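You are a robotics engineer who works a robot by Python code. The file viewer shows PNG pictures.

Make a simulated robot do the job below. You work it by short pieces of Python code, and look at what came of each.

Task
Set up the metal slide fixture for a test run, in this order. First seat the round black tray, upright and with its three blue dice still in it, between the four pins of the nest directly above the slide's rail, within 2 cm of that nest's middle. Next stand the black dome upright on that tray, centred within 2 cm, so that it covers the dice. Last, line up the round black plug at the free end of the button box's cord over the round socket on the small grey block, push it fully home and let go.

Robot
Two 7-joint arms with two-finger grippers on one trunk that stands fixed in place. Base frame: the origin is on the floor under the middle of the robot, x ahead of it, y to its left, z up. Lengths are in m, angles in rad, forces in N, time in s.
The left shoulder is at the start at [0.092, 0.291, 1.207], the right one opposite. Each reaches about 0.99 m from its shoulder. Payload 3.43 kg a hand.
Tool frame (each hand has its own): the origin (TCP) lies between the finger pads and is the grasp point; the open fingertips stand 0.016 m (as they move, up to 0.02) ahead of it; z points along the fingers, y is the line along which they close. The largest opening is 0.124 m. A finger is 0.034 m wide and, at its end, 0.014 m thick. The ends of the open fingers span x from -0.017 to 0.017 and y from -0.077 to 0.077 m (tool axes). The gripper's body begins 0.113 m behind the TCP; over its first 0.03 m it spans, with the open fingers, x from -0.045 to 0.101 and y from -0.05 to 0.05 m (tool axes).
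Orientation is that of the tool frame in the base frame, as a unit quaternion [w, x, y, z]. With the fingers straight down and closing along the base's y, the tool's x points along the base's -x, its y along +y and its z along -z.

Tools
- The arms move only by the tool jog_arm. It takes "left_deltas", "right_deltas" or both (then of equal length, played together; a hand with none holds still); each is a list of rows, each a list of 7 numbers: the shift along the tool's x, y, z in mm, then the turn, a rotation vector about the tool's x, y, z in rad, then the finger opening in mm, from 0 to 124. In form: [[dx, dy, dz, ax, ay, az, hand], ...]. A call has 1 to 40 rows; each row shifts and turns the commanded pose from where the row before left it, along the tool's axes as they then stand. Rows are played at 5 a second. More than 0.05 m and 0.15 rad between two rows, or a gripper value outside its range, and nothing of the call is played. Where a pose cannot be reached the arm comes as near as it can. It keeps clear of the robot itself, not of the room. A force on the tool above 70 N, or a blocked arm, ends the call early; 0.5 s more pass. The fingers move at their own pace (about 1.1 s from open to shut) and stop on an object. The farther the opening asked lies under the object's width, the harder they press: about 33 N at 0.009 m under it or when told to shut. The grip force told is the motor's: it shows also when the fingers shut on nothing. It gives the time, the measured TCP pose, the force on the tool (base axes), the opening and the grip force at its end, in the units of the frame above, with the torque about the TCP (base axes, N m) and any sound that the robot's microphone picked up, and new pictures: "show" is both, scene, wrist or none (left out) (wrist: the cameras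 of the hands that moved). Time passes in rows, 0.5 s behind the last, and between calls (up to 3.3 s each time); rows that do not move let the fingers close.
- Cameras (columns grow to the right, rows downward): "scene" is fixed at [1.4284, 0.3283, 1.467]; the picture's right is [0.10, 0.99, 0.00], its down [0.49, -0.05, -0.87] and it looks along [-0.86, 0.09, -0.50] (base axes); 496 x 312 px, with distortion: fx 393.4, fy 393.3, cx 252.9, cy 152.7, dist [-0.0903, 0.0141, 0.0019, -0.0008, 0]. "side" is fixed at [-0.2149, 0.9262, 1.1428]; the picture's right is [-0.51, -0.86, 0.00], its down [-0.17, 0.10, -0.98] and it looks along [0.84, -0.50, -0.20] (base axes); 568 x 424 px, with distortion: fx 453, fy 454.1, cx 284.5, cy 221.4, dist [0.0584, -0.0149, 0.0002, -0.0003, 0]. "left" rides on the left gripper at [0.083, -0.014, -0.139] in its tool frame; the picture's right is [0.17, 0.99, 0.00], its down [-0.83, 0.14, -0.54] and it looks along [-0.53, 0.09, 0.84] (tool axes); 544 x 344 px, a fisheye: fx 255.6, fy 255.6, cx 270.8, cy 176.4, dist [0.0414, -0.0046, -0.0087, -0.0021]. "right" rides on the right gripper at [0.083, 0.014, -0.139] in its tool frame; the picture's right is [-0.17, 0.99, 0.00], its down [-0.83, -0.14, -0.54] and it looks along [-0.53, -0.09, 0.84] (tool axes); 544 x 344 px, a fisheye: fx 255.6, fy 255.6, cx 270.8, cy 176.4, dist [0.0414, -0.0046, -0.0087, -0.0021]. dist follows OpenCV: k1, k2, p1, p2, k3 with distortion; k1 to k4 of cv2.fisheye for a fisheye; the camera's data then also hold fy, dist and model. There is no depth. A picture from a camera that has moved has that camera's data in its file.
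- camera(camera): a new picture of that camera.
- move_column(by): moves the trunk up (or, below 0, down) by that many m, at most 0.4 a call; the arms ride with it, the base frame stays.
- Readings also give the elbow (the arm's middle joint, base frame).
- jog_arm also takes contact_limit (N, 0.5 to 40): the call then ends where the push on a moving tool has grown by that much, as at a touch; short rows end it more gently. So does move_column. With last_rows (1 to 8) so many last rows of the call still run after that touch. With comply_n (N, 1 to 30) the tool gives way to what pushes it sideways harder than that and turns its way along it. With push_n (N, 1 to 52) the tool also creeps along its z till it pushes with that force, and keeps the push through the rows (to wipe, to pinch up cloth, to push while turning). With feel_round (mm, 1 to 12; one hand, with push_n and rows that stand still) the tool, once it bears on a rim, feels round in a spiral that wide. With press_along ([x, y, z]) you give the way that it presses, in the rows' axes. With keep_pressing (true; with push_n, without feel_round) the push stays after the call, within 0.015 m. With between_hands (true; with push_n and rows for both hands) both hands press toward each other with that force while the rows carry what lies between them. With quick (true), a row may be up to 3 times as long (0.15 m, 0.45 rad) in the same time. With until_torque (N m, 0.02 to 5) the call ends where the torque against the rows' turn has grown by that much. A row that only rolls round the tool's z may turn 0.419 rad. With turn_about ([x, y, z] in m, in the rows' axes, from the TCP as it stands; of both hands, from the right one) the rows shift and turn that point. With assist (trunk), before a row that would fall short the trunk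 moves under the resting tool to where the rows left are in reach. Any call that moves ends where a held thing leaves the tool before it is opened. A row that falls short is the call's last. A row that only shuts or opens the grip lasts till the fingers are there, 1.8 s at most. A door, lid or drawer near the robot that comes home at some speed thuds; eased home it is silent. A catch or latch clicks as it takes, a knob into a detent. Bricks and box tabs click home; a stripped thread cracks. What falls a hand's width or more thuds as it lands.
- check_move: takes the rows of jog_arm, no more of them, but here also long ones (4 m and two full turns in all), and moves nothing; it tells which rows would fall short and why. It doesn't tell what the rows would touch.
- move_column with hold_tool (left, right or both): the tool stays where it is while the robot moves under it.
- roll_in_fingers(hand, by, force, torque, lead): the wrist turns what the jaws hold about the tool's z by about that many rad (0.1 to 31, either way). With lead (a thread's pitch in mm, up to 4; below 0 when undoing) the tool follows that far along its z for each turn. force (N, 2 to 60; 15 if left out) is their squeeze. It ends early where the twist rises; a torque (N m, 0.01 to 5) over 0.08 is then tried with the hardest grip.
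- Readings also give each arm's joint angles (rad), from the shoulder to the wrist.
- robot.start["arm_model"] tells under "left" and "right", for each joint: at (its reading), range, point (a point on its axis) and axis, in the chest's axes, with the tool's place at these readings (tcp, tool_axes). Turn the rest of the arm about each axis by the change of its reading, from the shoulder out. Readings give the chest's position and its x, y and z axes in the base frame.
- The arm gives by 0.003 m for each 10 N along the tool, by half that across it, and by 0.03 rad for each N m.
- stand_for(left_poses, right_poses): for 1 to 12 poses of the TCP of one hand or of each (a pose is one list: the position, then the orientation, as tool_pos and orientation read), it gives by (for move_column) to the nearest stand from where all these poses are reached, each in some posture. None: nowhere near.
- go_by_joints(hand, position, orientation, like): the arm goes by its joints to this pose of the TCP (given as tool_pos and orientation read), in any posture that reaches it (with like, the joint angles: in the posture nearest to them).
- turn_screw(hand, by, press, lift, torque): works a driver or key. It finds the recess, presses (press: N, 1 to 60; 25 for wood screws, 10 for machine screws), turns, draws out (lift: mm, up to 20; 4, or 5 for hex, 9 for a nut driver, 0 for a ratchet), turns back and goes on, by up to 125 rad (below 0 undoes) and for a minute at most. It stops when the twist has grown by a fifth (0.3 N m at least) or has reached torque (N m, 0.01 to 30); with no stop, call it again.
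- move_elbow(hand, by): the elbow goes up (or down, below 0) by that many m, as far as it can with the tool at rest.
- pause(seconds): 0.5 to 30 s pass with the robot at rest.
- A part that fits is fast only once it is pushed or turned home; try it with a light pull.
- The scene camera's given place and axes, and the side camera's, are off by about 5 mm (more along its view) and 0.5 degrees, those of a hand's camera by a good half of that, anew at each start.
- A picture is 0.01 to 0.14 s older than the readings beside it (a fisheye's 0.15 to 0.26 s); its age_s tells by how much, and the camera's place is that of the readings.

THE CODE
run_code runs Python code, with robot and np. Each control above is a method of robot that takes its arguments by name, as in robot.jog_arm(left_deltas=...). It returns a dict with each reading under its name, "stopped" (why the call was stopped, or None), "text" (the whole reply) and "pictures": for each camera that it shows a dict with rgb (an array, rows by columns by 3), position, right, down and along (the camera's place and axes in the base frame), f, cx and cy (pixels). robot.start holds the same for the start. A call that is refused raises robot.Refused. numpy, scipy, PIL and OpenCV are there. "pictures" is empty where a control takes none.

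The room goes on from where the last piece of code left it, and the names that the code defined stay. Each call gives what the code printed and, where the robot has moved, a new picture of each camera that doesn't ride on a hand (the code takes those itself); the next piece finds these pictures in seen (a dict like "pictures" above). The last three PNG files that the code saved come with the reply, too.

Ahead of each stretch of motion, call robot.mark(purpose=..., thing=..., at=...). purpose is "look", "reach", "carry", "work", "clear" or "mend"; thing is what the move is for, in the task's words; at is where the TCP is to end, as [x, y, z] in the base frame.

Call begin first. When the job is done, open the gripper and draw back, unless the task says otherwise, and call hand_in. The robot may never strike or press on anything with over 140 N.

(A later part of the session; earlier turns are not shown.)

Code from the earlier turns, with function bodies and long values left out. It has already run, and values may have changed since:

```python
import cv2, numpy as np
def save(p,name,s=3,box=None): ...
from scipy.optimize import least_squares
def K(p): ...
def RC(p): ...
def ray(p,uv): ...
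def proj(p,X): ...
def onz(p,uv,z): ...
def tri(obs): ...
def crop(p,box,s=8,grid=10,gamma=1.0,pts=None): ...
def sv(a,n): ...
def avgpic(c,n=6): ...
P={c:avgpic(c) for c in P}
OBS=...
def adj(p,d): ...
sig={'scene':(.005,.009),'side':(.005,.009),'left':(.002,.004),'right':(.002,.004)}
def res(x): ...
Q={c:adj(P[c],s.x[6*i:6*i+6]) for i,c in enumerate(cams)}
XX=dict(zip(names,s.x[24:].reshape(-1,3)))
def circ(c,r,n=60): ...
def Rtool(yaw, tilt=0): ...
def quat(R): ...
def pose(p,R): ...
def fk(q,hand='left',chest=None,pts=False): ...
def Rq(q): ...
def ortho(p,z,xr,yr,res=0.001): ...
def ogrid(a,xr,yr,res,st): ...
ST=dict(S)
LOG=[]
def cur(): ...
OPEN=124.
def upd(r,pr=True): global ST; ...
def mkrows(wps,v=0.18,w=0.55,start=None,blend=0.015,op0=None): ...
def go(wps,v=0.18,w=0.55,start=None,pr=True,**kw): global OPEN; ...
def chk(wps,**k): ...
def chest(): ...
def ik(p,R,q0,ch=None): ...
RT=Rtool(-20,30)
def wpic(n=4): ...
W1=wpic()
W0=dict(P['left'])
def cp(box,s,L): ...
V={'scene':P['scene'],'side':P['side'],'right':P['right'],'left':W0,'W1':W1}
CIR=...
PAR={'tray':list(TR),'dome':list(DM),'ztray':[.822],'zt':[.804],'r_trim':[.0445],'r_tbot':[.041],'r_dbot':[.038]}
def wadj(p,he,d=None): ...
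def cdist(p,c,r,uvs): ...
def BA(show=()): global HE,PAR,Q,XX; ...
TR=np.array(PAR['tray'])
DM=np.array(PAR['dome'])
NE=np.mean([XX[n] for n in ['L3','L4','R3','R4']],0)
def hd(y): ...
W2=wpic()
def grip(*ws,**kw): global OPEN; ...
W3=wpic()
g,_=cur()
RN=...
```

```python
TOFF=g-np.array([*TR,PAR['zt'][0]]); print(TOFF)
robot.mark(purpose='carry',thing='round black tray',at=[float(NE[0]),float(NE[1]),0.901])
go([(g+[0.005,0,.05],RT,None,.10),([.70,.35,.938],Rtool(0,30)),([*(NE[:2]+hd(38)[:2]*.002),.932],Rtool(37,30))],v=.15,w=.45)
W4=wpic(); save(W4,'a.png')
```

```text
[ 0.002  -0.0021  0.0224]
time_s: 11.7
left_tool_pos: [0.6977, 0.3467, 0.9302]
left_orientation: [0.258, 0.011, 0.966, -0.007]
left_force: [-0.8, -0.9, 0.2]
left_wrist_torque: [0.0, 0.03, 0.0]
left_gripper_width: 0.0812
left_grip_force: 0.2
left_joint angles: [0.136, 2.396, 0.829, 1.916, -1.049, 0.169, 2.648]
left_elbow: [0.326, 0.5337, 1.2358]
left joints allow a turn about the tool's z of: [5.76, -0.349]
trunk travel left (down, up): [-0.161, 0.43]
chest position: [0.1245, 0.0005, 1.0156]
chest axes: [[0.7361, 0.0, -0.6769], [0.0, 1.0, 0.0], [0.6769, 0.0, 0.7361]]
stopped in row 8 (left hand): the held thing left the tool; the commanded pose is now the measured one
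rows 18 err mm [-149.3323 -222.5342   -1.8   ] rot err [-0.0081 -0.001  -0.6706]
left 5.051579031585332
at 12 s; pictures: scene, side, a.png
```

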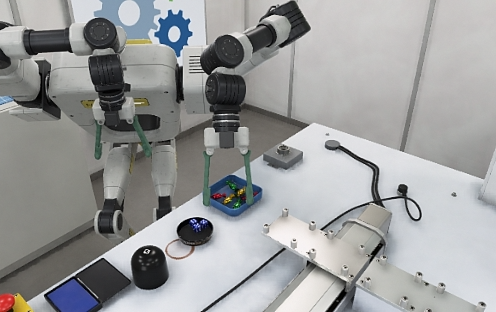

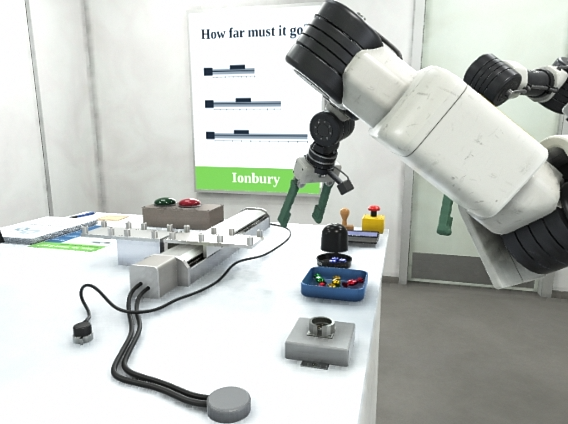

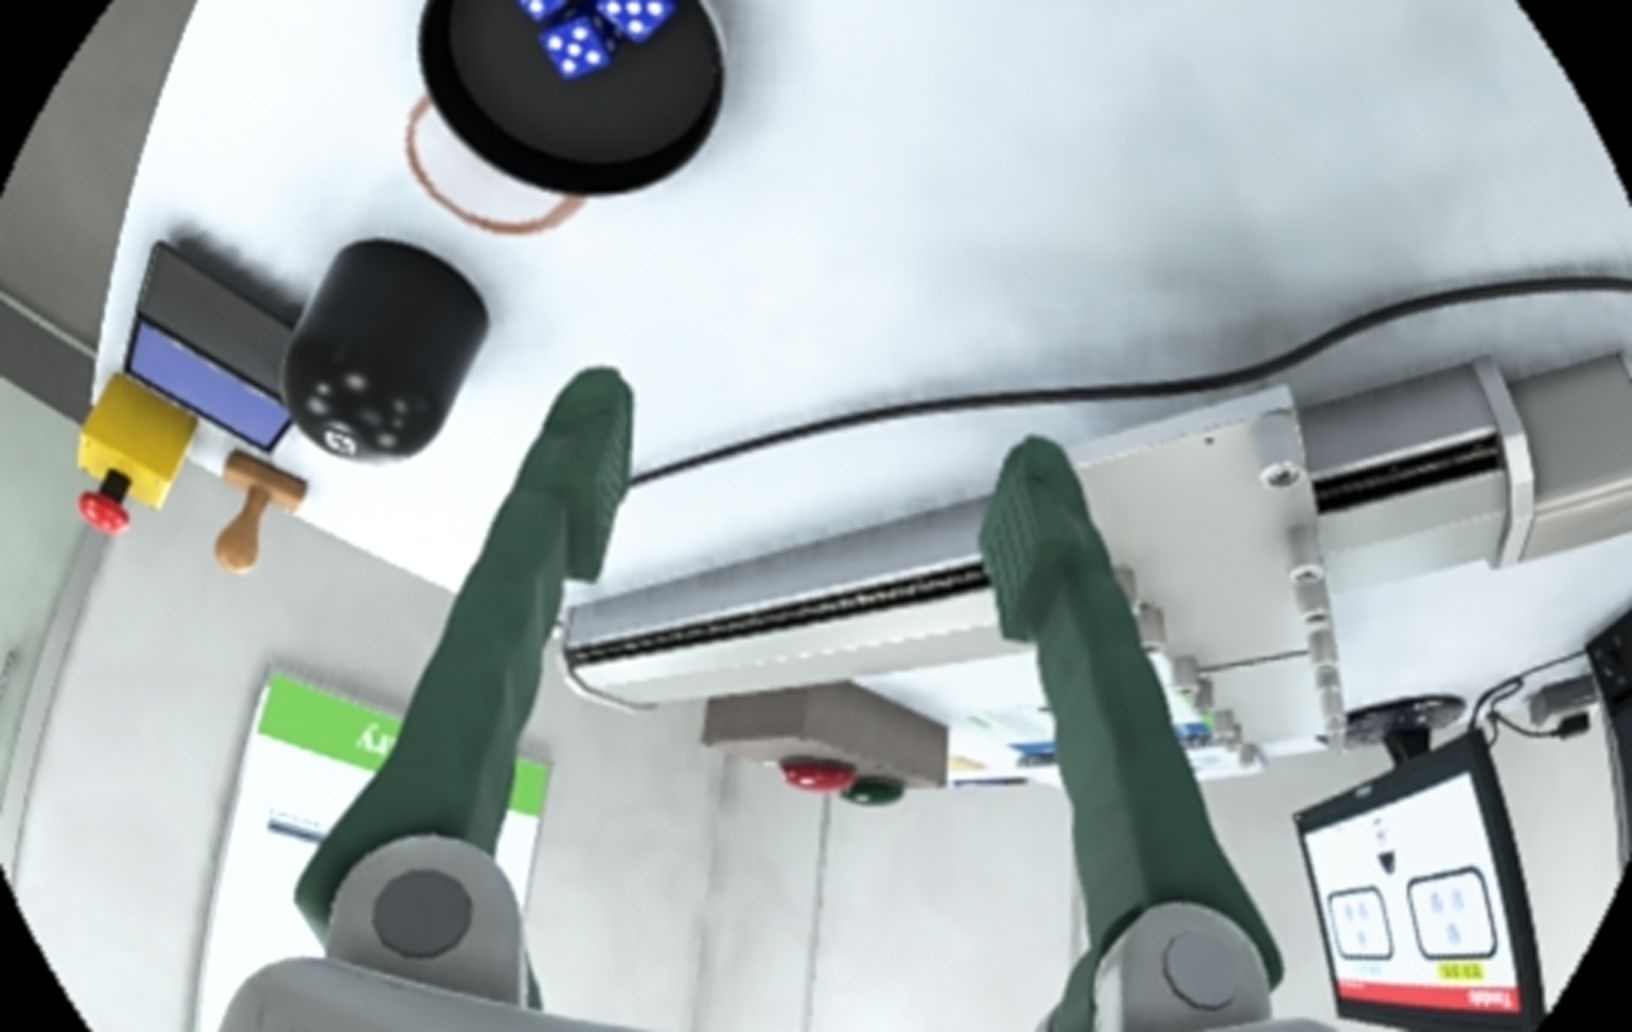

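```python
print(LOG[-1]['text'][-400:], LOG[-1].keys())
def fix(c):
    p=avgpic(c,3); q=dict(Q[c]); q['rgb']=p['rgb']; return q
V['W2']=W2; V['W4']=W4
CIR['trim'][2]['W2']=cp((150,80),5,[(258,325),(285,415),(400,502),(550,550),(680,559),(800,541),(900,494),(950,440),(966,385),(940,310),(850,228),(700,170),(560,158),(400,186),(300,247)])
CIR['tbot'][2]['W2']=cp((150,80),5,[(590,69),(480,83),(400,118),(700,78),(800,119),(880,178)])
CIR['dbot'][2]['W2']=cp((150,80),5,[(300,595),(235,607),(400,609),(480,638)])
CIR['dbot'][2]['W4']=cp((0,0),3,[(385,239),(350,246),(430,252),(470,280),(485,305)])
OBS['dome']['W4']=cp((0,0),3,[(340,441)])[0]
OBS['L1']['W4'],OBS['L2']['W4']=cp((0,0),3,[(1281,475),(1306,572)])
BA(['L1','L3','L4','R3','R4','dome','stain'])
print('tray rim centre in tool',W2['tR'].T@(np.array(PAR['tray']+PAR['ztray'])-W2['tp']))
F1,F2=fix('scene'),fix('side')
def tg(W,half,xs=(-.015,-.01,-.005,0,.005,.01,.015),zs=(-.025,-.02,-.015,-.01,-.005,0,.005,.01,.015)):
    return np.array([[x,y,z] for x in xs for y in (-half,half) for z in zs])@W['tR'].T+W['tp']
w3=wadj(W3,HE)
sv(np.hstack([crop(w3,(170,110,230,225),9,gamma=.6,pts=proj(w3,tg(W3,.0444,(-.01,0,.01),(-.02,-.01,0,.01)))),crop(w3,(315,110,385,225),9,gamma=.6,pts=proj(w3,tg(W3,.0444,(-.01,0,.01),(-.02,-.01,0,.01)))),crop(Q['W4'],(315,110,385,225),9,gamma=.6,pts=proj(Q['W4'],tg(W4,.0406,(-.01,0,.01),(-.02,-.01,0,.01))))]),'a.png')
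sv(np.hstack([crop(F2,(265,160,365,280),8,gamma=.7,pts=proj(F2,tg(W4,.0406,(-.01,0,.01),(-.02,-.01,0,.01)))),crop(F1,(165,135,265,255),8,gamma=.7,pts=proj(F1,tg(W4,.0406,(-.01,0,.01),(-.02,-.01,0,.01))))]),'b.png')
```

```text
8, 1.618, -1.464, 0.737, -2.946]
right_elbow: [0.4401, -0.2203, 1.2335]
left joints allow a turn about the tool's z of: [5.76, -0.349]
trunk travel left (down, up): [-0.161, 0.43]
chest position: [0.1245, 0.0005, 1.0156]
chest axes: [[0.7361, 0.0, -0.6769], [0.0, 1.0, 0.0], [0.6769, 0.0, 0.7361]]
stopped in row 8 (left hand): the held thing left the tool; the commanded pose is now the measured one dict_keys(['stopped', 'text', 'time_s', 'left_tool_pos', 'left_orientation', 'left_force', 'left_wrist_torque', 'left_gripper_width', 'left_grip_force', 'left_joint angles', 'left_elbow', 'right_tool_pos', 'right_orientation', 'right_force', 'right_wrist_torque', 'right_gripper_width', 'right_grip_force', 'right_joint angles', 'right_elbow', "left joints allow a turn about the tool's z of", 'trunk travel left (down, up)', 'chest position', 'chest axes', 'stopped in row 8 (left hand)', 'pictures'])
cost 39.17178972116099 288 HE [-0.0019  0.0035  0.0011 -0.      0.0015 -0.0022]
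[[-0.0004 -0.0005 -0.0011  0.0074 -0.0006 -0.0025]
 [ 0.0055  0.0043 -0.0013  0.001   0.0052  0.0009]
 [-0.0022 -0.0001  0.0021  0.0033 -0.0001  0.0046]
 [ 0.0001 -0.     -0.      0.0003 -0.0001 -0.0001]
 [ 0.0001 -0.0002  0.     -0.0012  0.0001 -0.0003]
 [ 0.0003 -0.0001 -0.0002  0.      0.0003  0.    ]
 [-0.0007  0.0003  0.0002  0.0007  0.0003  0.0004]]
{'tray': array([0.653 , 0.2663]), 'dome': array([0.7978, 0.1731]), 'ztray': array([0.8209]), 'zt': array([0.8019]), 'r_trim': array([0.0443]), 'r_tbot': array([0.0388]), 'r_dbot': array([0.0382])}
L1 [0.708  0.4831 0.8942] [array([-0.1,  0.2]), array([ 0.1, -0.7]), array([0.1, 0.2]), array([-0.4,  0.2]), array([-0. , -0.2]), array([ 0.2, -0.1])]
L3 [0.7939 0.5694 0.8941] [array([ 0.1, -0.2]), array([-0.1, -0.3]), array([ 0.1, -0.4]), array([-0.1,  0.3]), array([-0.1, -0.1])]
L4 [0.8466 0.6216 0.8937] [array([ 0.2, -0. ]), array([0.2, 0. ])]
R3 [0.8465 0.5169 0.8942] [array([ 0.2, -0.1]), array([0.2, 0.1]), array([0.1, 0. ]), array([0., 0.]), array([-0.1,  0. ])]
R4 [0.8993 0.5688 0.8941] [array([ 0.2, -0.2]), array([0.1, 0.5]), array([0.1, 0.2]), array([-0.3,  0. ])]
dome [0.7977 0.1717 0.8747] [array([0.1, 0.2]), array([ 0.1, -0. ]), array([ 0. , -0.9]), array([ 0.1, -0.3]), array([-0.1,  0.1])]
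stain [0.718  0.2296 0.8017] [array([-0.5,  0.1]), array([ 0.6, -0.1])]
tray rim centre in tool [0.0042 0.0031 0.0018]
scene 1.07893805016597
side 1.1044349872631363
at 12 s; pictures: a.png, b.png
```

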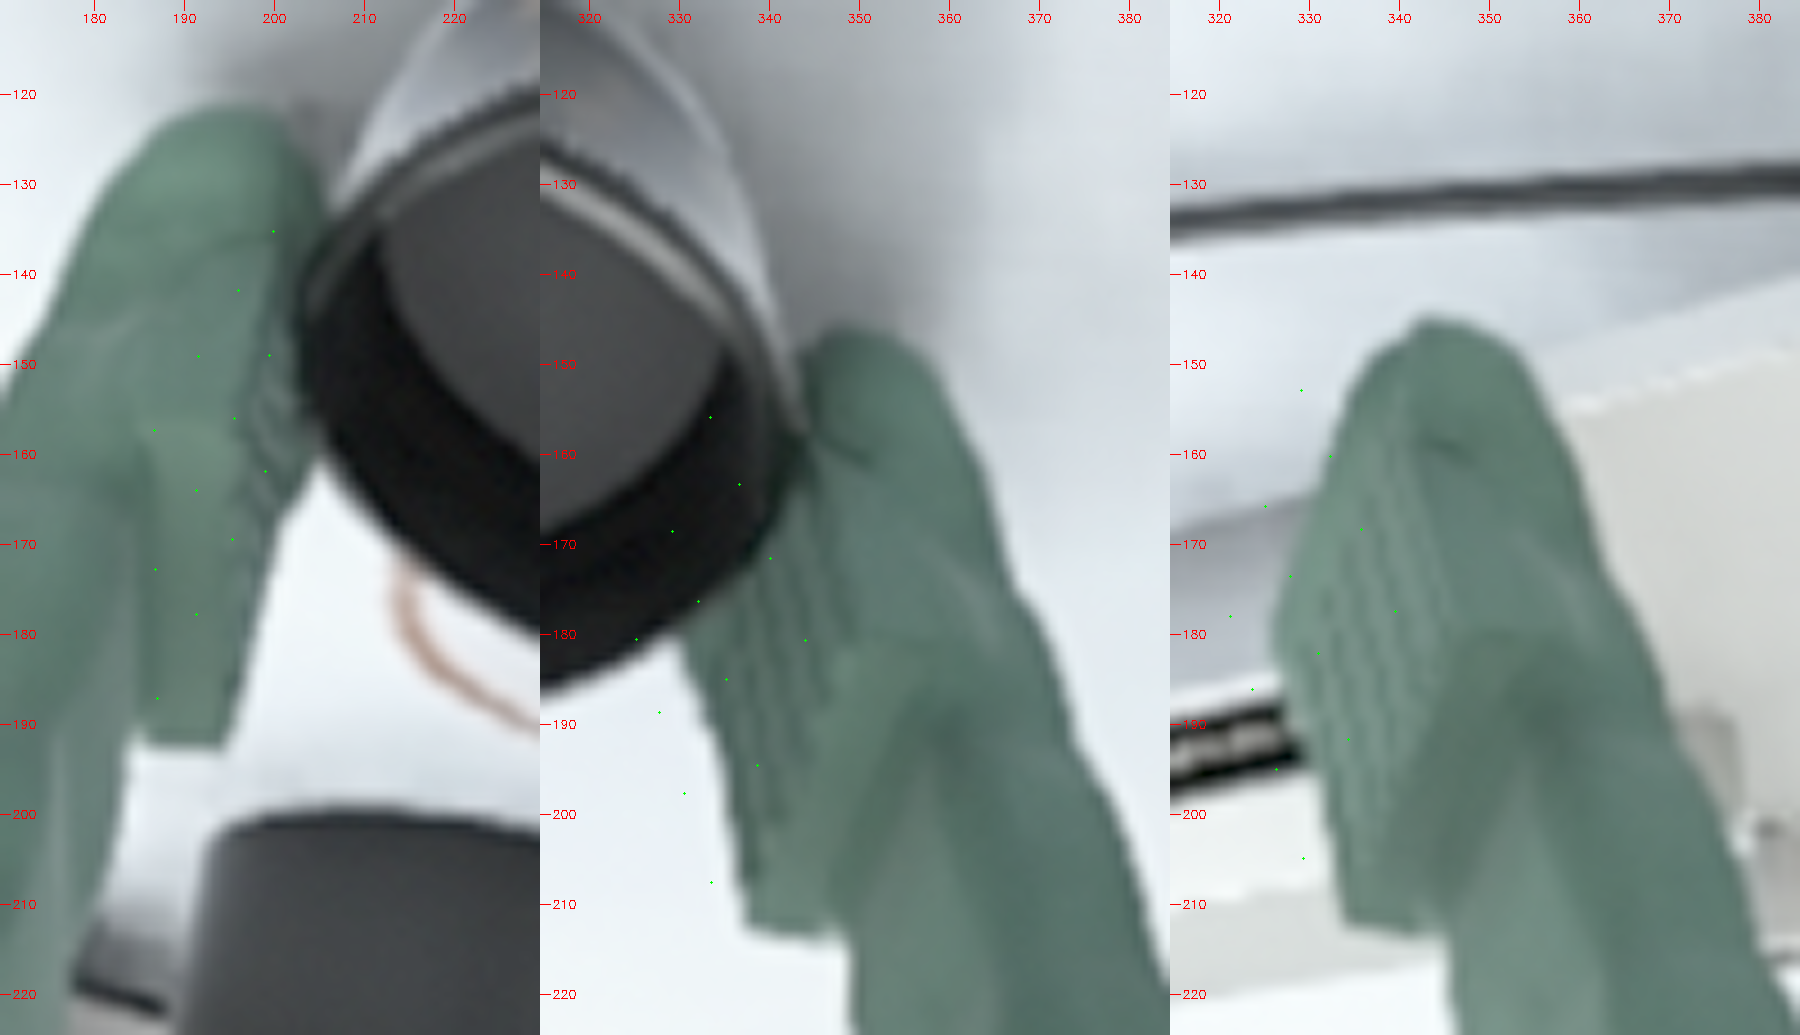

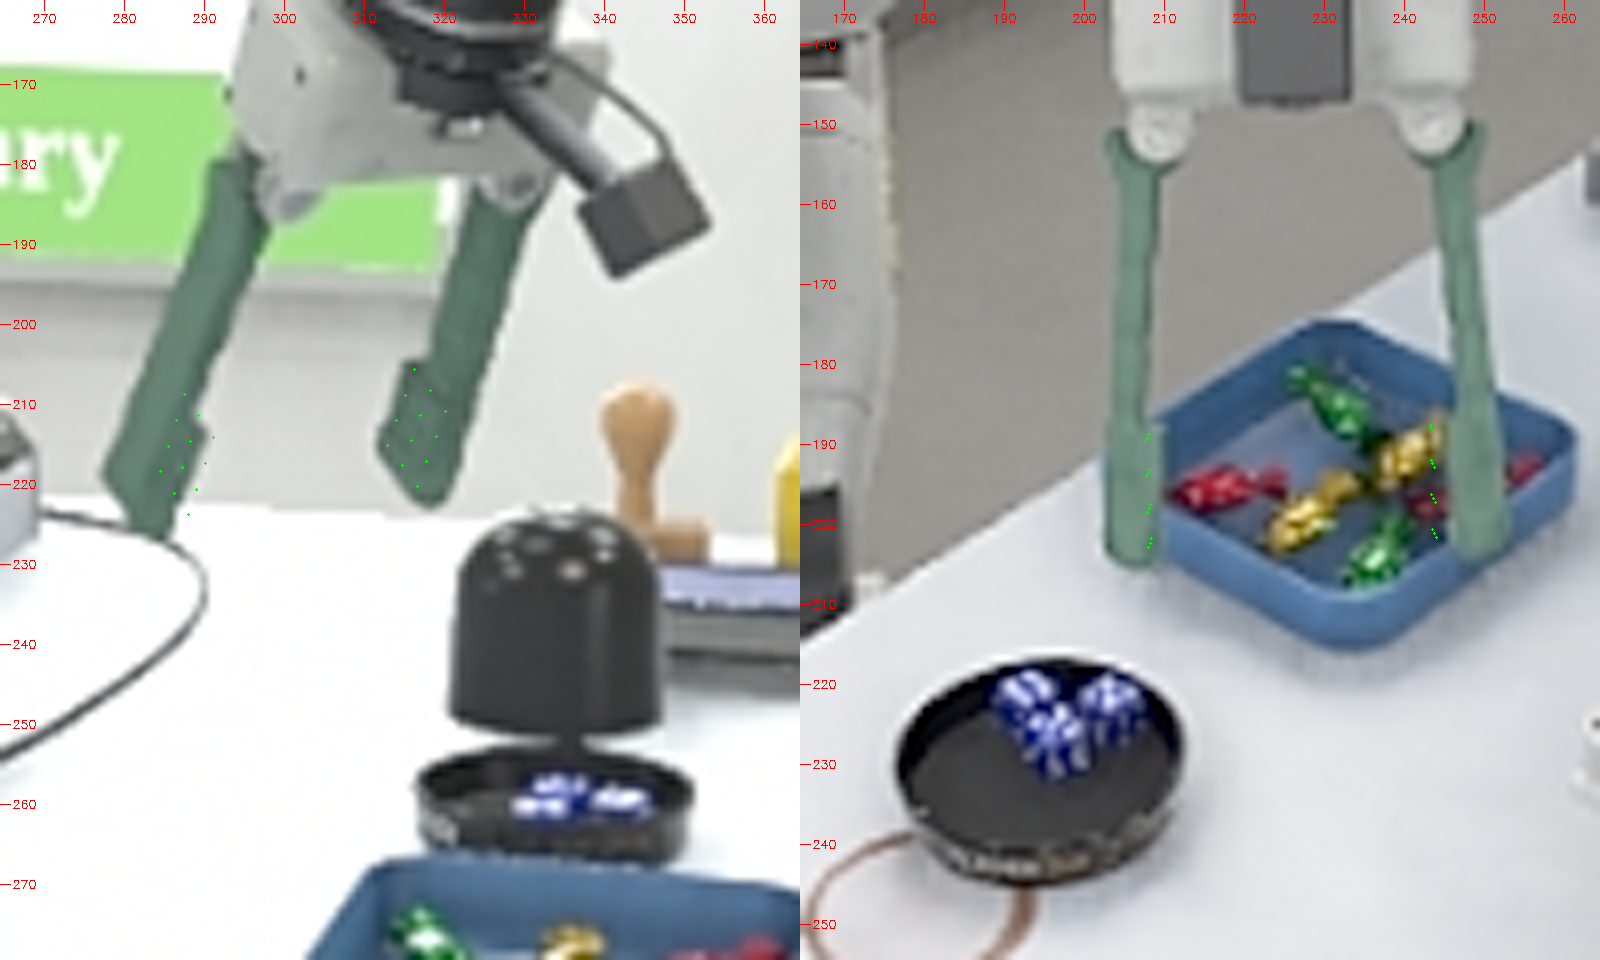

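```python
def toolcam(W,he):
    q=wadj(W,he); o=dict(q); Rm=W['tR'].T@RC(q); o['right'],o['down'],o['along']=Rm.T; o['position']=W['tR'].T@(q['position']-W['tp']); return o
def onplane(p,uv,n,d):
    r=np.atleast_2d(ray(p,uv)); n=np.array(n,float); t=(d-p['position']@n)/(r@n); return (p['position']+r*t[:,None]).squeeze()
def rectify(p,x,yr,zr,res=.0001):
    ys=np.arange(*yr,res);zs=np.arange(*zr,res)
    G=np.stack(np.meshgrid(zs,ys,indexing='ij'),-1).reshape(-1,2)
    uv=proj(p,np.c_[np.full(len(G),x),G[:,1],G[:,0]]).reshape(len(zs),len(ys),2).astype(np.float32)
    a=cv2.remap(p['rgb'],uv[...,0],uv[...,1],cv2.INTER_CUBIC); a=(255*(a/255)**.6).astype(np.uint8)
    return ogrid(a,zr,yr,res,.005)
z6=np.zeros(6)
sv(np.vstack([rectify(toolcam(W4,z6),-.012,(-.07,.07),(-.035,.025)),rectify(toolcam(W4,z6),.013,(-.07,.07),(-.035,.025))]),'a.png')
f=dict(F1); f['tR'],f['tp']=W4['tR'],W4['tp']
sv(rectify(toolcam(f,z6),0,(-.07,.07),(-.13,.025),.00015),'b.png')
sv(crop(Q['W4'],(125,0,255,85),9,gamma=.6),'c.png')
for uv in cp((0,0),3,[(423,912),(1202,970)]): print(onplane(toolcam(W0,z6),uv,[1,0,0],.022))
```

```text
[ 0.022  -0.0366 -0.1107]
[ 0.022   0.0339 -0.1111]
at 12 s; pictures: a.png, b.png, c.png
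```

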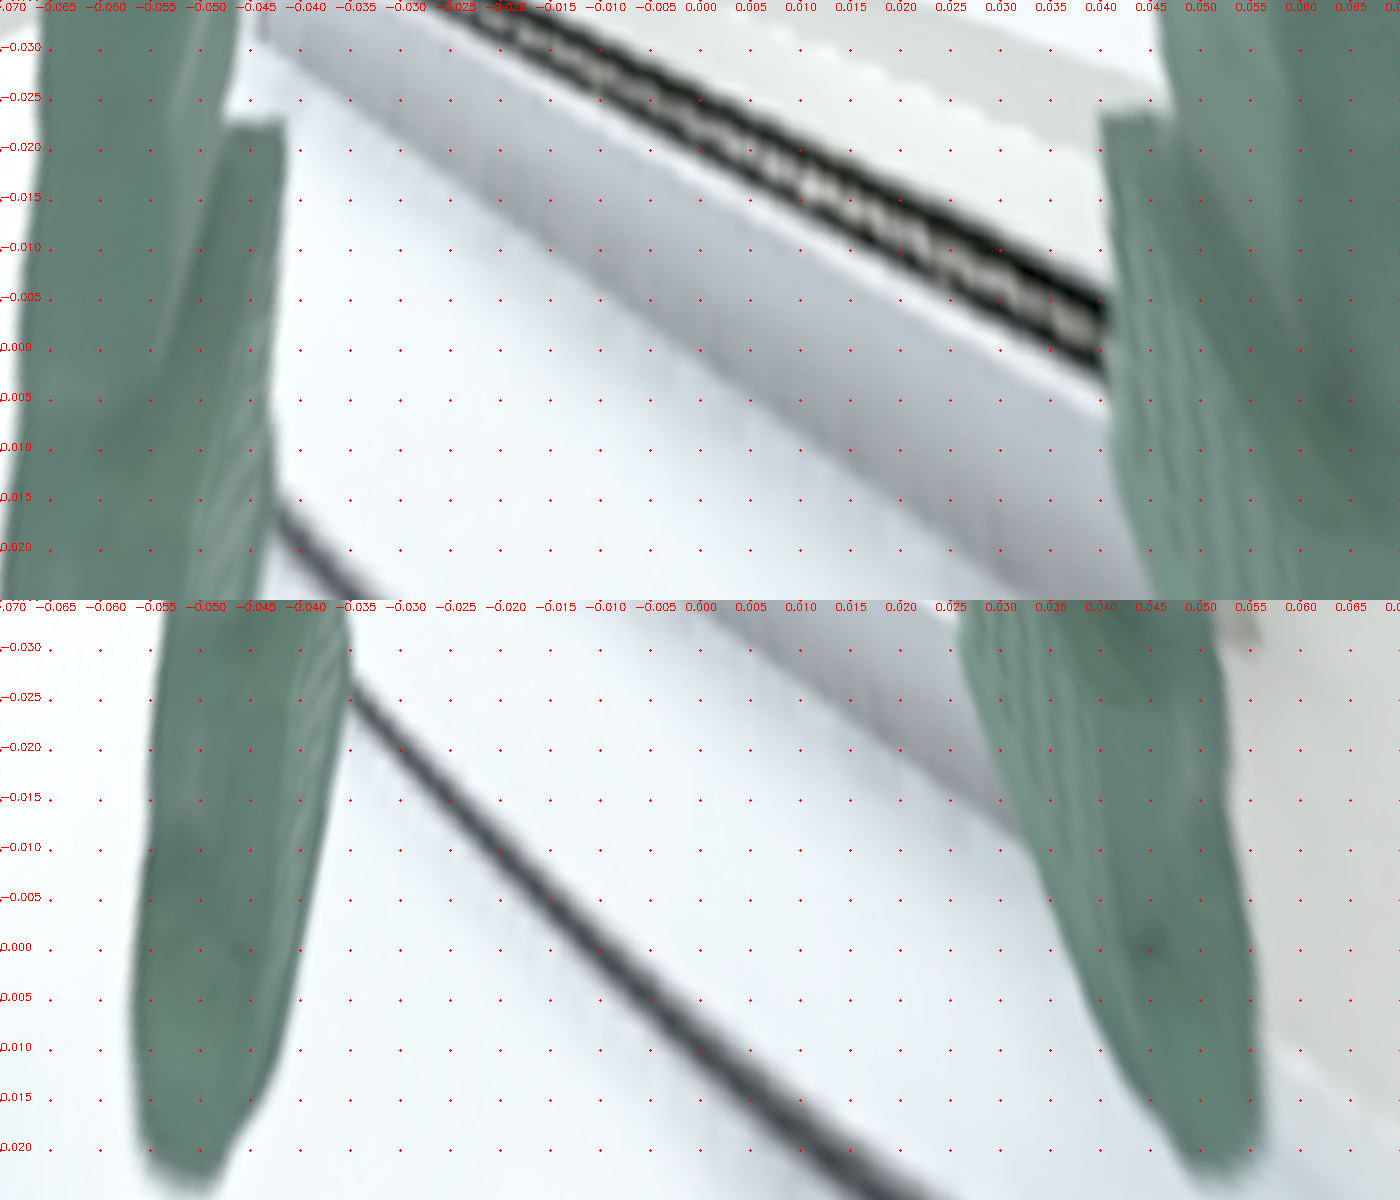

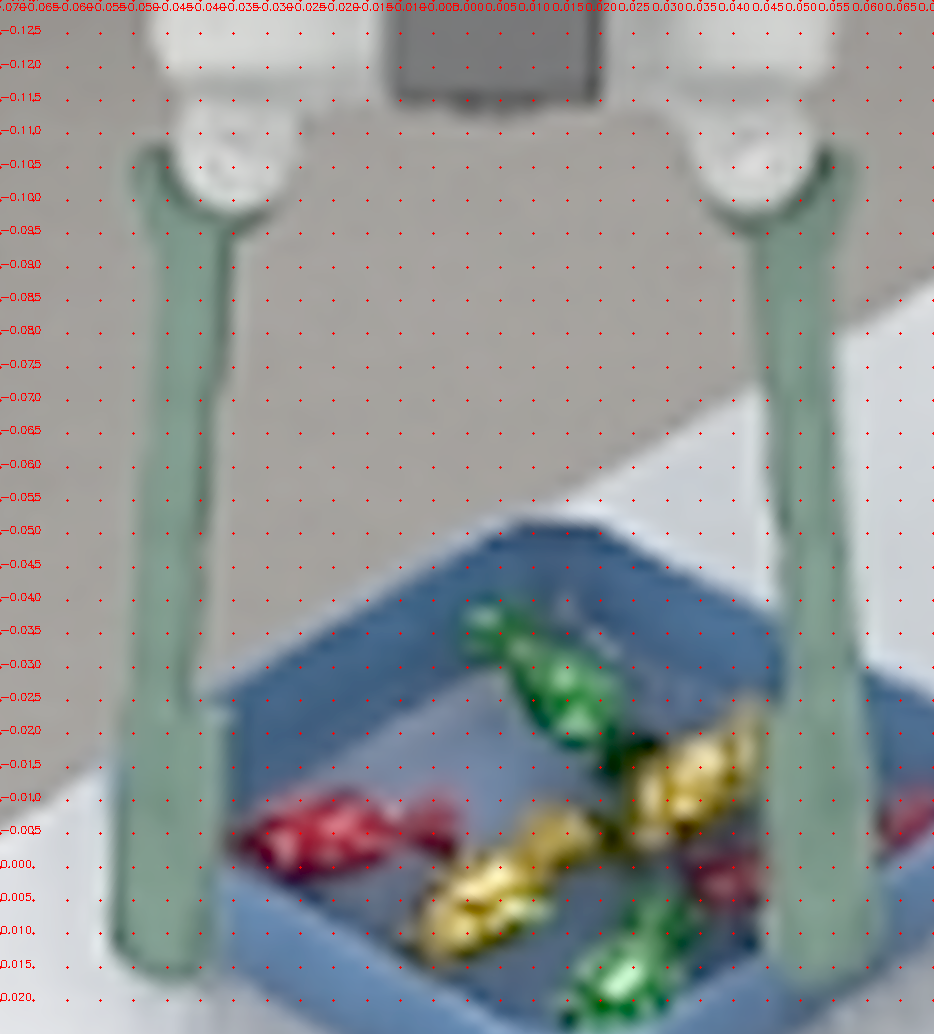

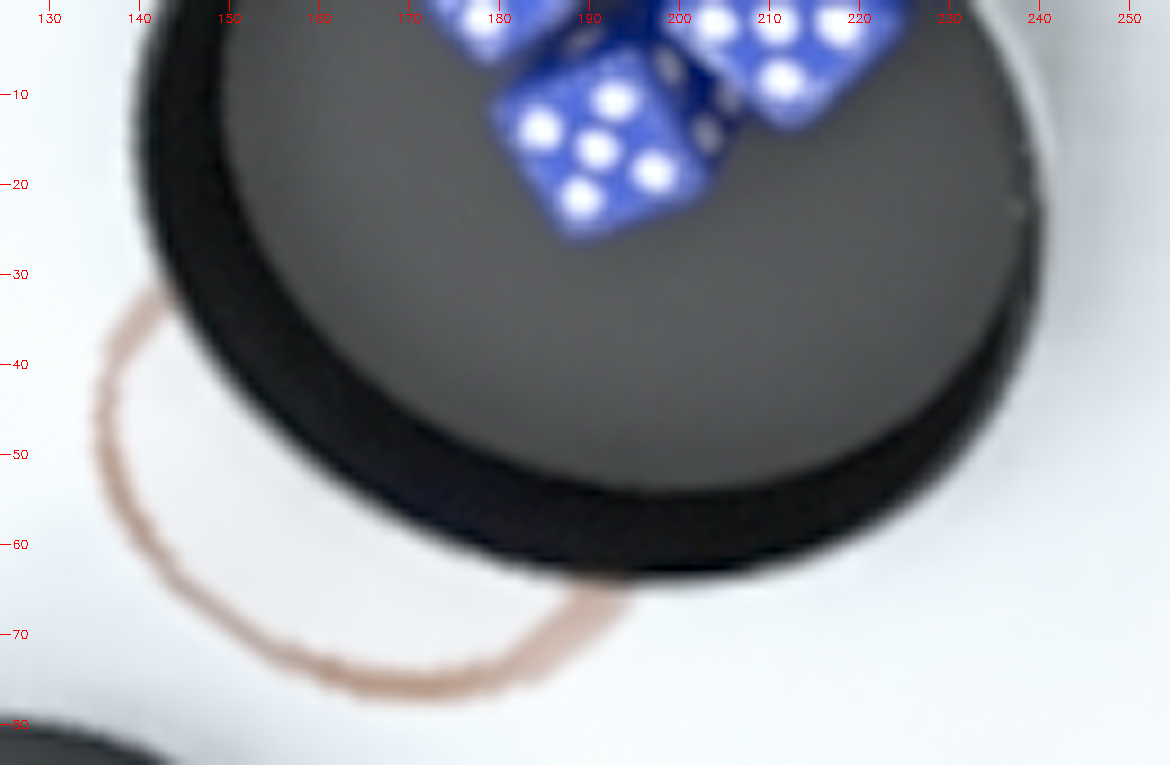

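```python
# tool-fixed symmetric features: (view, tool pose, name, uv(-y), uv(+y))
ft=toolcam(f,z6)
def unrect(X,Y): return proj(ft,[0,-.07+X*.00015,-.13+Y*.00015])
SYM=[('left',W0,'hingeB',*cp((0,0),3,[(423,912),(1202,970)])),
     ('W4',W4,'padc',proj(toolcam(W4,z6),[-.012,-.0414,-.0225]),proj(toolcam(W4,z6),[-.012,.0400,-.0235])),
     ('scene',W4,'hingeF',unrect(236,155),unrect(752,155)),
     ('scene',W0,'hingeF',*cp((225,0),10,[(1066-780,404),(1345-780,402)])),
     ('side',W0,'hingeB',*cp((295,20),6,[(271,373),(514,384)])),
     ('scene',W4,'tipc',unrect(165,925),unrect(826,932)),
]
PAR.update({'hingeB':[.022,.036,-.11],'hingeF':[-.022,.036,-.11],'padc':[-.012,.0407,-.023],'tipc':[0,.0495,.009],'tray2':[.671,.266]})
PRI={'padc':(0,-.012,.002),'tipc':(0,0,.003),'hingeF':(0,-.02,.004),'hingeB':(0,.02,.004)}
CIR['trim2']=('tray2','ztray',{'W4':cp((125,0),9,[(140,50),(135,170),(175,300),(290,435),(450,540),(660,585),(850,545),(980,435),(1040,280)]),'scene':cp((165,135),8,[(895-800,765),(940-800,690),(1055-800,657),(1150-800,685),(1186-800,745)]),'side':cp((265,160),8,[(415,778),(696,792),(480,750),(650,757)])})
PAR['r_trim2']=[.0443]
def BA(show=()):
    global Q,XX,HE,PAR
    vn=list(V); names=list(OBS); pn=list(PAR)
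    X0=np.array([XX[n] if n in XX else tri([(V[c],uv) for c,uv in OBS[n].items()])[0] for n in names])
    nv=6+6*len(vn)
    def unpack(x):
        he=x[:6];Qq={}
        for i,c in enumerate(vn):
            d=x[6+6*i:12+6*i]; Qq[c]=wadj(V[c],he,d) if 'tR' in V[c] else adj(V[c],d)
        X=x[nv:nv+3*len(names)].reshape(-1,3); k=nv+3*len(names); pr={}
        for n in pn: pr[n]=list(x[k:k+len(PAR[n])]); k+=len(PAR[n])
        return he,Qq,X,pr
    idx={c:[j for j,n in enumerate(names) if c in OBS[n]] for c in vn}
    uvs={c:np.array([OBS[names[j]][c] for j in idx[c]]) for c in vn}
    def symr(Qq,pr):
        o=[]
        for c,W,n,a,b in SYM:
            t=np.array(pr[n]); o.append((proj(Qq[c],np.array([t*[1,-1,1],t])@W['tR'].T+W['tp'])-np.array([a,b])).ravel())
        return np.array(o)
    def res(x):
        he,Qq,X,pr=unpack(x); r=[he[:3]/.002,he[3:]/.004]
        for i,c in enumerate(vn):
            d=x[6+6*i:12+6*i]; sg=(.0005,.002) if 'tR' in V[c] else sig[c]
            r+=[d[:3]/sg[0],d[3:]/sg[1]]
            if idx[c]: r.append(((proj(Qq[c],X[idx[c]])-uvs[c])/.45).ravel())
        for n,(ck,zk,ob) in CIR.items():
            for c,u in ob.items(): r.append(cdist(Qq[c],pr[ck]+pr[zk],pr['r_'+n][0],np.array(u))/.7)
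        r.append(symr(Qq,pr).ravel()/.35); r.append([(pr[n][i]-m)/s for n,(i,m,s) in PRI.items()])
        return np.concatenate(r)
    s=least_squares(res,np.r_[np.zeros(nv),X0.ravel(),np.concatenate([PAR[n] for n in pn])],loss='soft_l1',f_scale=2,max_nfev=15,x_scale=1e-3)
    HE,Q,X,PAR=unpack(s.x); XX=dict(zip(names,X))
    print('cost',s.cost,len(s.fun),'HE',HE); print(vn);print(s.x[6:nv].reshape(-1,6)); print({k:np.round(v,4) for k,v in PAR.items()}); print(symr(Q,PAR).round(1))
    for n in show: print(n,XX[n],[np.round(proj(Q[c],XX[n])-uv,1) for c,uv in OBS[n].items()])
BA(['L1','L3','L4','R3','R4','dome','stain','sock'])
```

```text
cost 579.3743467431719 334 HE [-0.0012  0.0012  0.0011 -0.0017  0.     -0.0013]
['scene', 'side', 'right', 'left', 'W1', 'W2', 'W4']
[[ 0.0007  0.002   0.0007  0.0026 -0.0005 -0.0011]
 [ 0.0015  0.0032 -0.002   0.0016  0.0027  0.0025]
 [-0.0018  0.0016  0.0011  0.0012  0.0005  0.0015]
 [ 0.0003  0.0001 -0.0003  0.0012  0.0001  0.0008]
 [ 0.0004 -0.     -0.0001 -0.0004  0.      0.0001]
 [ 0.0004  0.0004  0.      0.0001 -0.      0.0002]
 [-0.0003 -0.0004  0.0001  0.0004  0.      0.0003]]
{'tray': array([0.6519, 0.265 ]), 'dome': array([0.7973, 0.172 ]), 'ztray': array([0.8211]), 'zt': array([0.8021]), 'r_trim': array([0.0443]), 'r_tbot': array([0.0388]), 'r_dbot': array([0.0381]), 'hingeB': array([ 0.0221,  0.0344, -0.1101]), 'hingeF': array([-0.0219,  0.0365, -0.1096]), 'padc': array([-0.012 ,  0.0404, -0.0234]), 'tipc': array([0.    , 0.0495, 0.0087]), 'tray2': array([0.6708, 0.2652]), 'r_trim2': array([0.0447])}
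[[ -0.1   0.6  -0.2  -0.9]
 [ -1.1   0.4  -0.5  -0.6]
 [ -0.9  -0.8  -2.1  -0.9]
 [ -0.5   0.8  -1.6   0.5]
 [ 41.3   0.2 -35.8  -3.8]
 [ -1.3   0.4  -1.5  -0.1]]
L1 [0.7082 0.482  0.8939] [array([-0.1,  0.5]), array([ 0.1, -0.4]), array([0.2, 0.2]), array([-0.1,  0.3]), array([-0.4, -0.2]), array([1.3, 0.1])]
L3 [0.7941 0.5687 0.8943] [array([ 0.2, -0.2]), array([-0. , -0.1]), array([ 0.3, -0.5]), array([0.5, 0.5]), array([-0.2, -0.2])]
L4 [0.8466 0.6213 0.8939] [array([ 0.4, -0.1]), array([0.3, 0.4])]
R3 [0.8466 0.5162 0.8945] [array([ 0.2, -0. ]), array([0.4, 0.4]), array([0.3, 0. ]), array([0.6, 0.3]), array([-0. , -0.1])]
R4 [0.8994 0.5683 0.8945] [array([ 0.3, -0.3]), array([0.2, 0.8]), array([0.4, 0.1]), array([-0.2, -0.2])]
dome [0.7969 0.1704 0.8748] [array([0.3, 0.4]), array([-0.1,  0.1]), array([ 0.3, -0.7]), array([ 0.1, -0.1]), array([0.5, 0.1])]
stain [0.7179 0.229  0.8018] [array([0.1, 0.4]), array([0.8, 0.1])]
sock [0.33   0.5444 0.8466] [array([ 0.1, -0. ]), array([-0.5, -0.5]), array([0.2, 0.6]), array([ 0., -1.])]
at 12 s; pictures: none, as the robot has not moved
```

```python
c_,W_,n_,a_,b_=SYM[4]; SYM[4]=(c_,W_,n_,b_,a_)
BA(['L3','L4','R3','R4'])
TR=np.array(PAR['tray2']);DM=np.array(PAR['dome']);NE=np.mean([XX[n] for n in ['L3','L4','R3','R4']],0); ZT=PAR['zt'][0]
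q=np.array(ST['left_joint angles'])
for t in (25,30,35,40,45):
  for yaw in (35,40,45):
    print(t,yaw,[round(ik(np.array([*NE[:2],z])+hd(yaw)*.01,Rtool(yaw,t),q)[1],2) for z in (.93,.9)],end=' | ')
  print(ik(np.array([*TR,.82]),Rtool(-5,t),q))
```

```text
cost 51.68765000864643 334 HE [-0.0019  0.0003  0.0016  0.0025  0.0021 -0.003 ]
['scene', 'side', 'right', 'left', 'W1', 'W2', 'W4']
[[-0.0025 -0.0036 -0.0018  0.0064 -0.0015 -0.0022]
 [ 0.0055  0.0012 -0.0029 -0.0026  0.0063  0.0008]
 [-0.0027 -0.0019  0.0017  0.0001 -0.0002  0.0043]
 [ 0.0001 -0.0001 -0.0002  0.0002  0.0001 -0.0002]
 [ 0.0003 -0.0001  0.0001 -0.0016 -0.0006 -0.0005]
 [ 0.0003 -0.0003 -0.0001 -0.0002  0.0002 -0.0002]
 [-0.0011  0.0003  0.0001  0.0002  0.0015  0.0011]]
{'tray': array([0.652 , 0.2626]), 'dome': array([0.7971, 0.1693]), 'ztray': array([0.8206]), 'zt': array([0.8015]), 'r_trim': array([0.0442]), 'r_tbot': array([0.0388]), 'r_dbot': array([0.0382]), 'hingeB': array([ 0.0156,  0.0379, -0.1069]), 'hingeF': array([-0.0145,  0.0381, -0.1066]), 'padc': array([-0.0121,  0.0405, -0.0223]), 'tipc': array([-0.0001,  0.0494,  0.0094]), 'tray2': array([0.6704, 0.2636]), 'r_trim2': array([0.0447])}
[[-0.1  0.1 -0.  -0.2]
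 [-0.   0.2  0.  -0.2]
 [-0.1 -0.2 -0.  -0.2]
 [ 0.   0.3 -0.1  0.1]
 [-0.2  0.3  0.1 -0.4]
 [-0.2  0.2 -0.2 -0.2]]
L3 [0.7929 0.5654 0.893 ] [array([ 0.1, -0.1]), array([-0. , -0.4]), array([ 0.1, -0.5]), array([-0.1,  0.4]), array([-0.1, -0.1])]
L4 [0.845  0.6178 0.8923] [array([ 0.2, -0. ]), array([0.2, 0. ])]
R3 [0.8453 0.513  0.8932] [array([ 0.2, -0. ]), array([0.3, 0.1]), array([ 0.1, -0. ]), array([0. , 0.1]), array([-0.1,  0. ])]
R4 [0.898  0.5648 0.893 ] [array([ 0.2, -0.2]), array([0.2, 0.4]), array([0.1, 0.1]), array([-0.2,  0.1])]
25 35 [np.float64(1.8), np.float64(1.13)] | 25 40 [np.float64(2.24), np.float64(1.56)] | 25 45 [np.float64(2.75), np.float64(2.06)] | (array([-0.0663,  2.531 ,  0.8608,  2.0482, -0.958 ,  0.0218,  2.8376]), np.float64(5.181274509357426e-05))
30 35 [np.float64(0.15), np.float64(0.0)] | 30 40 [np.float64(0.7), np.float64(0.03)] | 30 45 [np.float64(1.35), np.float64(0.67)] | (array([-0.0624,  2.5052,  0.8539,  2.1196, -0.9376, -0.103 ,  2.8684]), np.float64(7.569695186884753e-05))
35 35 [np.float64(0.0), np.float64(0.0)] | 35 40 [np.float64(0.0), np.float64(0.0)] | 35 45 [np.float64(0.01), np.float64(0.0)] | (array([-0.065 ,  2.4833,  0.8457,  2.1854, -0.9204, -0.2328,  2.8945]), np.float64(0.00010160001752268685))
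40 35 [np.float64(0.0), np.float64(0.0)] | 40 40 [np.float64(0.0), np.float64(0.0)] | 40 45 [np.float64(0.0), np.float64(0.0)] | (array([-0.075 ,  2.4652,  0.8365,  2.2451, -0.9056, -0.3677,  2.9157]), np.float64(0.00012913630839630593))
45 35 [np.float64(0.0), np.float64(0.0)] | 45 40 [np.float64(0.0), np.float64(0.0)] | 45 45 [np.float64(0.0), np.float64(0.0)] | (array([-0.0932,  2.4505,  0.8267,  2.2981, -0.892 , -0.5079,  2.9313]), np.float64(0.0001583853050140578))
at 12 s; pictures: none, as the robot has not moved
```

```python
a=cp((190,50),7,[(618,281),(572,398),(476,319)]);b=cp((150,80),5,[(653,340),(604,441),(490,370)])
D0=[tri([(Q['W1'],i),(Q['W2'],j)]) for i,j in zip(a,b)]
for d in D0: print(d,d[0][:2]-PAR['tray'])
zd=np.mean([d[0][2] for d in D0])
cs=onz(Q['W2'],cp((150,80),5,[(562,336),(747,338),(655,282),(654,392)]),zd); print(np.linalg.norm(cs[0]-cs[1])/2**.5,np.linalg.norm(cs[2]-cs[3])/2**.5)
n=onz(Q['W4'],cp((125,0),9,[(597,148),(777,22),(481,17)]),zd); print(n,n[:,:2]-TR,np.linalg.norm(n[:,:2]-TR,axis=1))
# inner floor edge
fl={'W4':(cp((125,0),9,[(222,100),(250,240),(340,370),(480,458),(660,492),(830,462),(950,385),(1010,290)]),'tray2'),'W2':(cp((150,80),5,[(315,305),(370,390),(480,450),(680,474),(800,452),(890,402),(920,355)]),'tray'),'W1':(cp((190,50),7,[(305,310),(345,400),(450,465),(600,488),(750,462),(840,395)]),'tray')}
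s=least_squares(lambda x:np.concatenate([cdist(Q[c],PAR[k]+[x[0]],x[1],np.array(u)) for c,(u,k) in fl.items()]),[.806,.039]);print('floor z,r',s.x,s.fun.round(1)); ZF=s.x[0]-ZT
xr,yr=(TR[0]-.06,TR[0]+.06),(TR[1]-.06,TR[1]+.06)
def ov(p,z,c,h=.06,res=.0002,rs=(.0355,.0382,.0443),gamma=.6,st=.01):
    xr,yr=(c[0]-h,c[0]+h-1e-9),(c[1]-h,c[1]+h-1e-9)
    a=ortho(p,z,xr,yr,res); a=(255*(a/255)**gamma).astype(np.uint8); a=ogrid(a,xr,yr,res,st)
    for r in rs: cv2.circle(a,(int(round(h/res)),)*2,int(round(r/res)),(0,255,0),1)
    return a
F1=fix('scene');F2=fix('side')
sv(np.hstack([ov(Q['W4'],zd,TR),ov(F1,zd,TR),ov(Q['W1'],zd,PAR['tray'])]),'a.png')
```

```text
(array([0.6366, 0.2713, 0.8222]), [array([-0.1,  0. ]), array([ 0.2, -0. ])]) [-0.0154  0.0087]
(array([0.6577, 0.261 , 0.8227]), [array([0.1, 0. ]), array([-0.2, -0. ])]) [ 0.0058 -0.0016]
(array([0.6405, 0.2509, 0.8227]), [array([-0.1, -0. ]), array([0.2, 0. ])]) [-0.0114 -0.0117]
0.014781923393620706 0.01537002895864269
[[0.6624 0.2674 0.8225]
 [0.6487 0.2844 0.8225]
 [0.6493 0.2576 0.8225]] [[-0.008   0.0038]
 [-0.0217  0.0208]
 [-0.0211 -0.006 ]] [0.0089 0.03   0.022 ]
floor z,r [0.809  0.0411] [ 0.5 -0.4 -1.1 -0.9 -0.1 -0.  -0.4 -0.3  1.4 -0.  -0.1  1.   1.1  0.9  1.5 -0.4 -2.2 -1.6 -0.3 -0.6 -0.7]
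scene 1.0821097965925368
side 1.098548023797832
at 12 s; pictures: a.png
```

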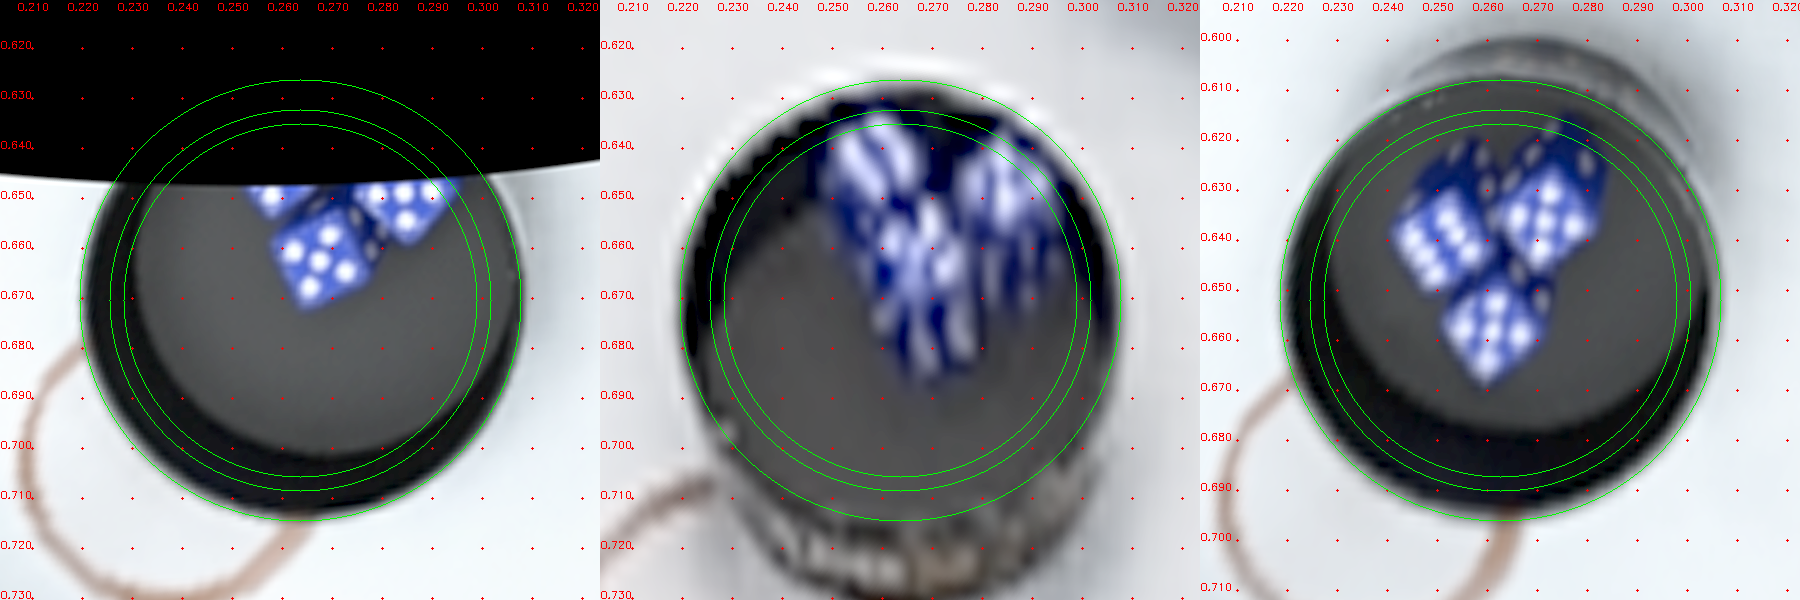

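```python
TILT=38
RT=Rtool(-15,TILT)
g=np.array([*TR,0.8225])+hd(-15)*.006
wp=[(g+[-.008,0,.05],RT,112,.16),(g+[0,0,.007],RT,104,.08)]
chk(wp+[(g,RT)])
print(tri([(F1,(233.5,209.5)),(Q['W1'],(384.5,69))]))
robot.mark(purpose='mend',thing='round black tray',at=list(map(float,g)))
go(wp)
W5=wpic(); save(W5,'a.png')
sv(ov(wadj(W5,HE),PAR['ztray'][0],TR),'b.png')
```

```text
9 every row is in reach
(array([0.6133, 0.3643, 0.8282]), [array([ 0.4, -0.1]), array([-1.3, -0. ])])
time_s: 13.8
left_tool_pos: [0.6787, 0.2629, 0.8301]
left_orientation: [0.325, 0.122, 0.937, -0.039]
left_force: [-0.3, -0.4, 0.3]
left_wrist_torque: [-0.02, 0.02, 0.0]
left_gripper_width: 0.1043
left_grip_force: 0.0
left_joint angles: [-0.054, 2.384, 0.82, 2.182, -0.803, -0.239, 2.623]
left_elbow: [0.3676, 0.5357, 1.1929]
left joints allow a turn about the tool's z of: [5.585, -0.349]
trunk travel left (down, up): [-0.161, 0.43]
chest position: [0.1246, 0.0005, 1.0156]
chest axes: [[0.736, 0.0, -0.677], [0.0, 1.0, 0.0], [0.677, 0.0, 0.736]]
rows 9 err mm [2.4907 0.874  0.6   ] rot err [ 0.0051 -0.0052  0.005 ]
left 5.795184061526607
at 14 s; pictures: scene, side, a.png, b.png
```

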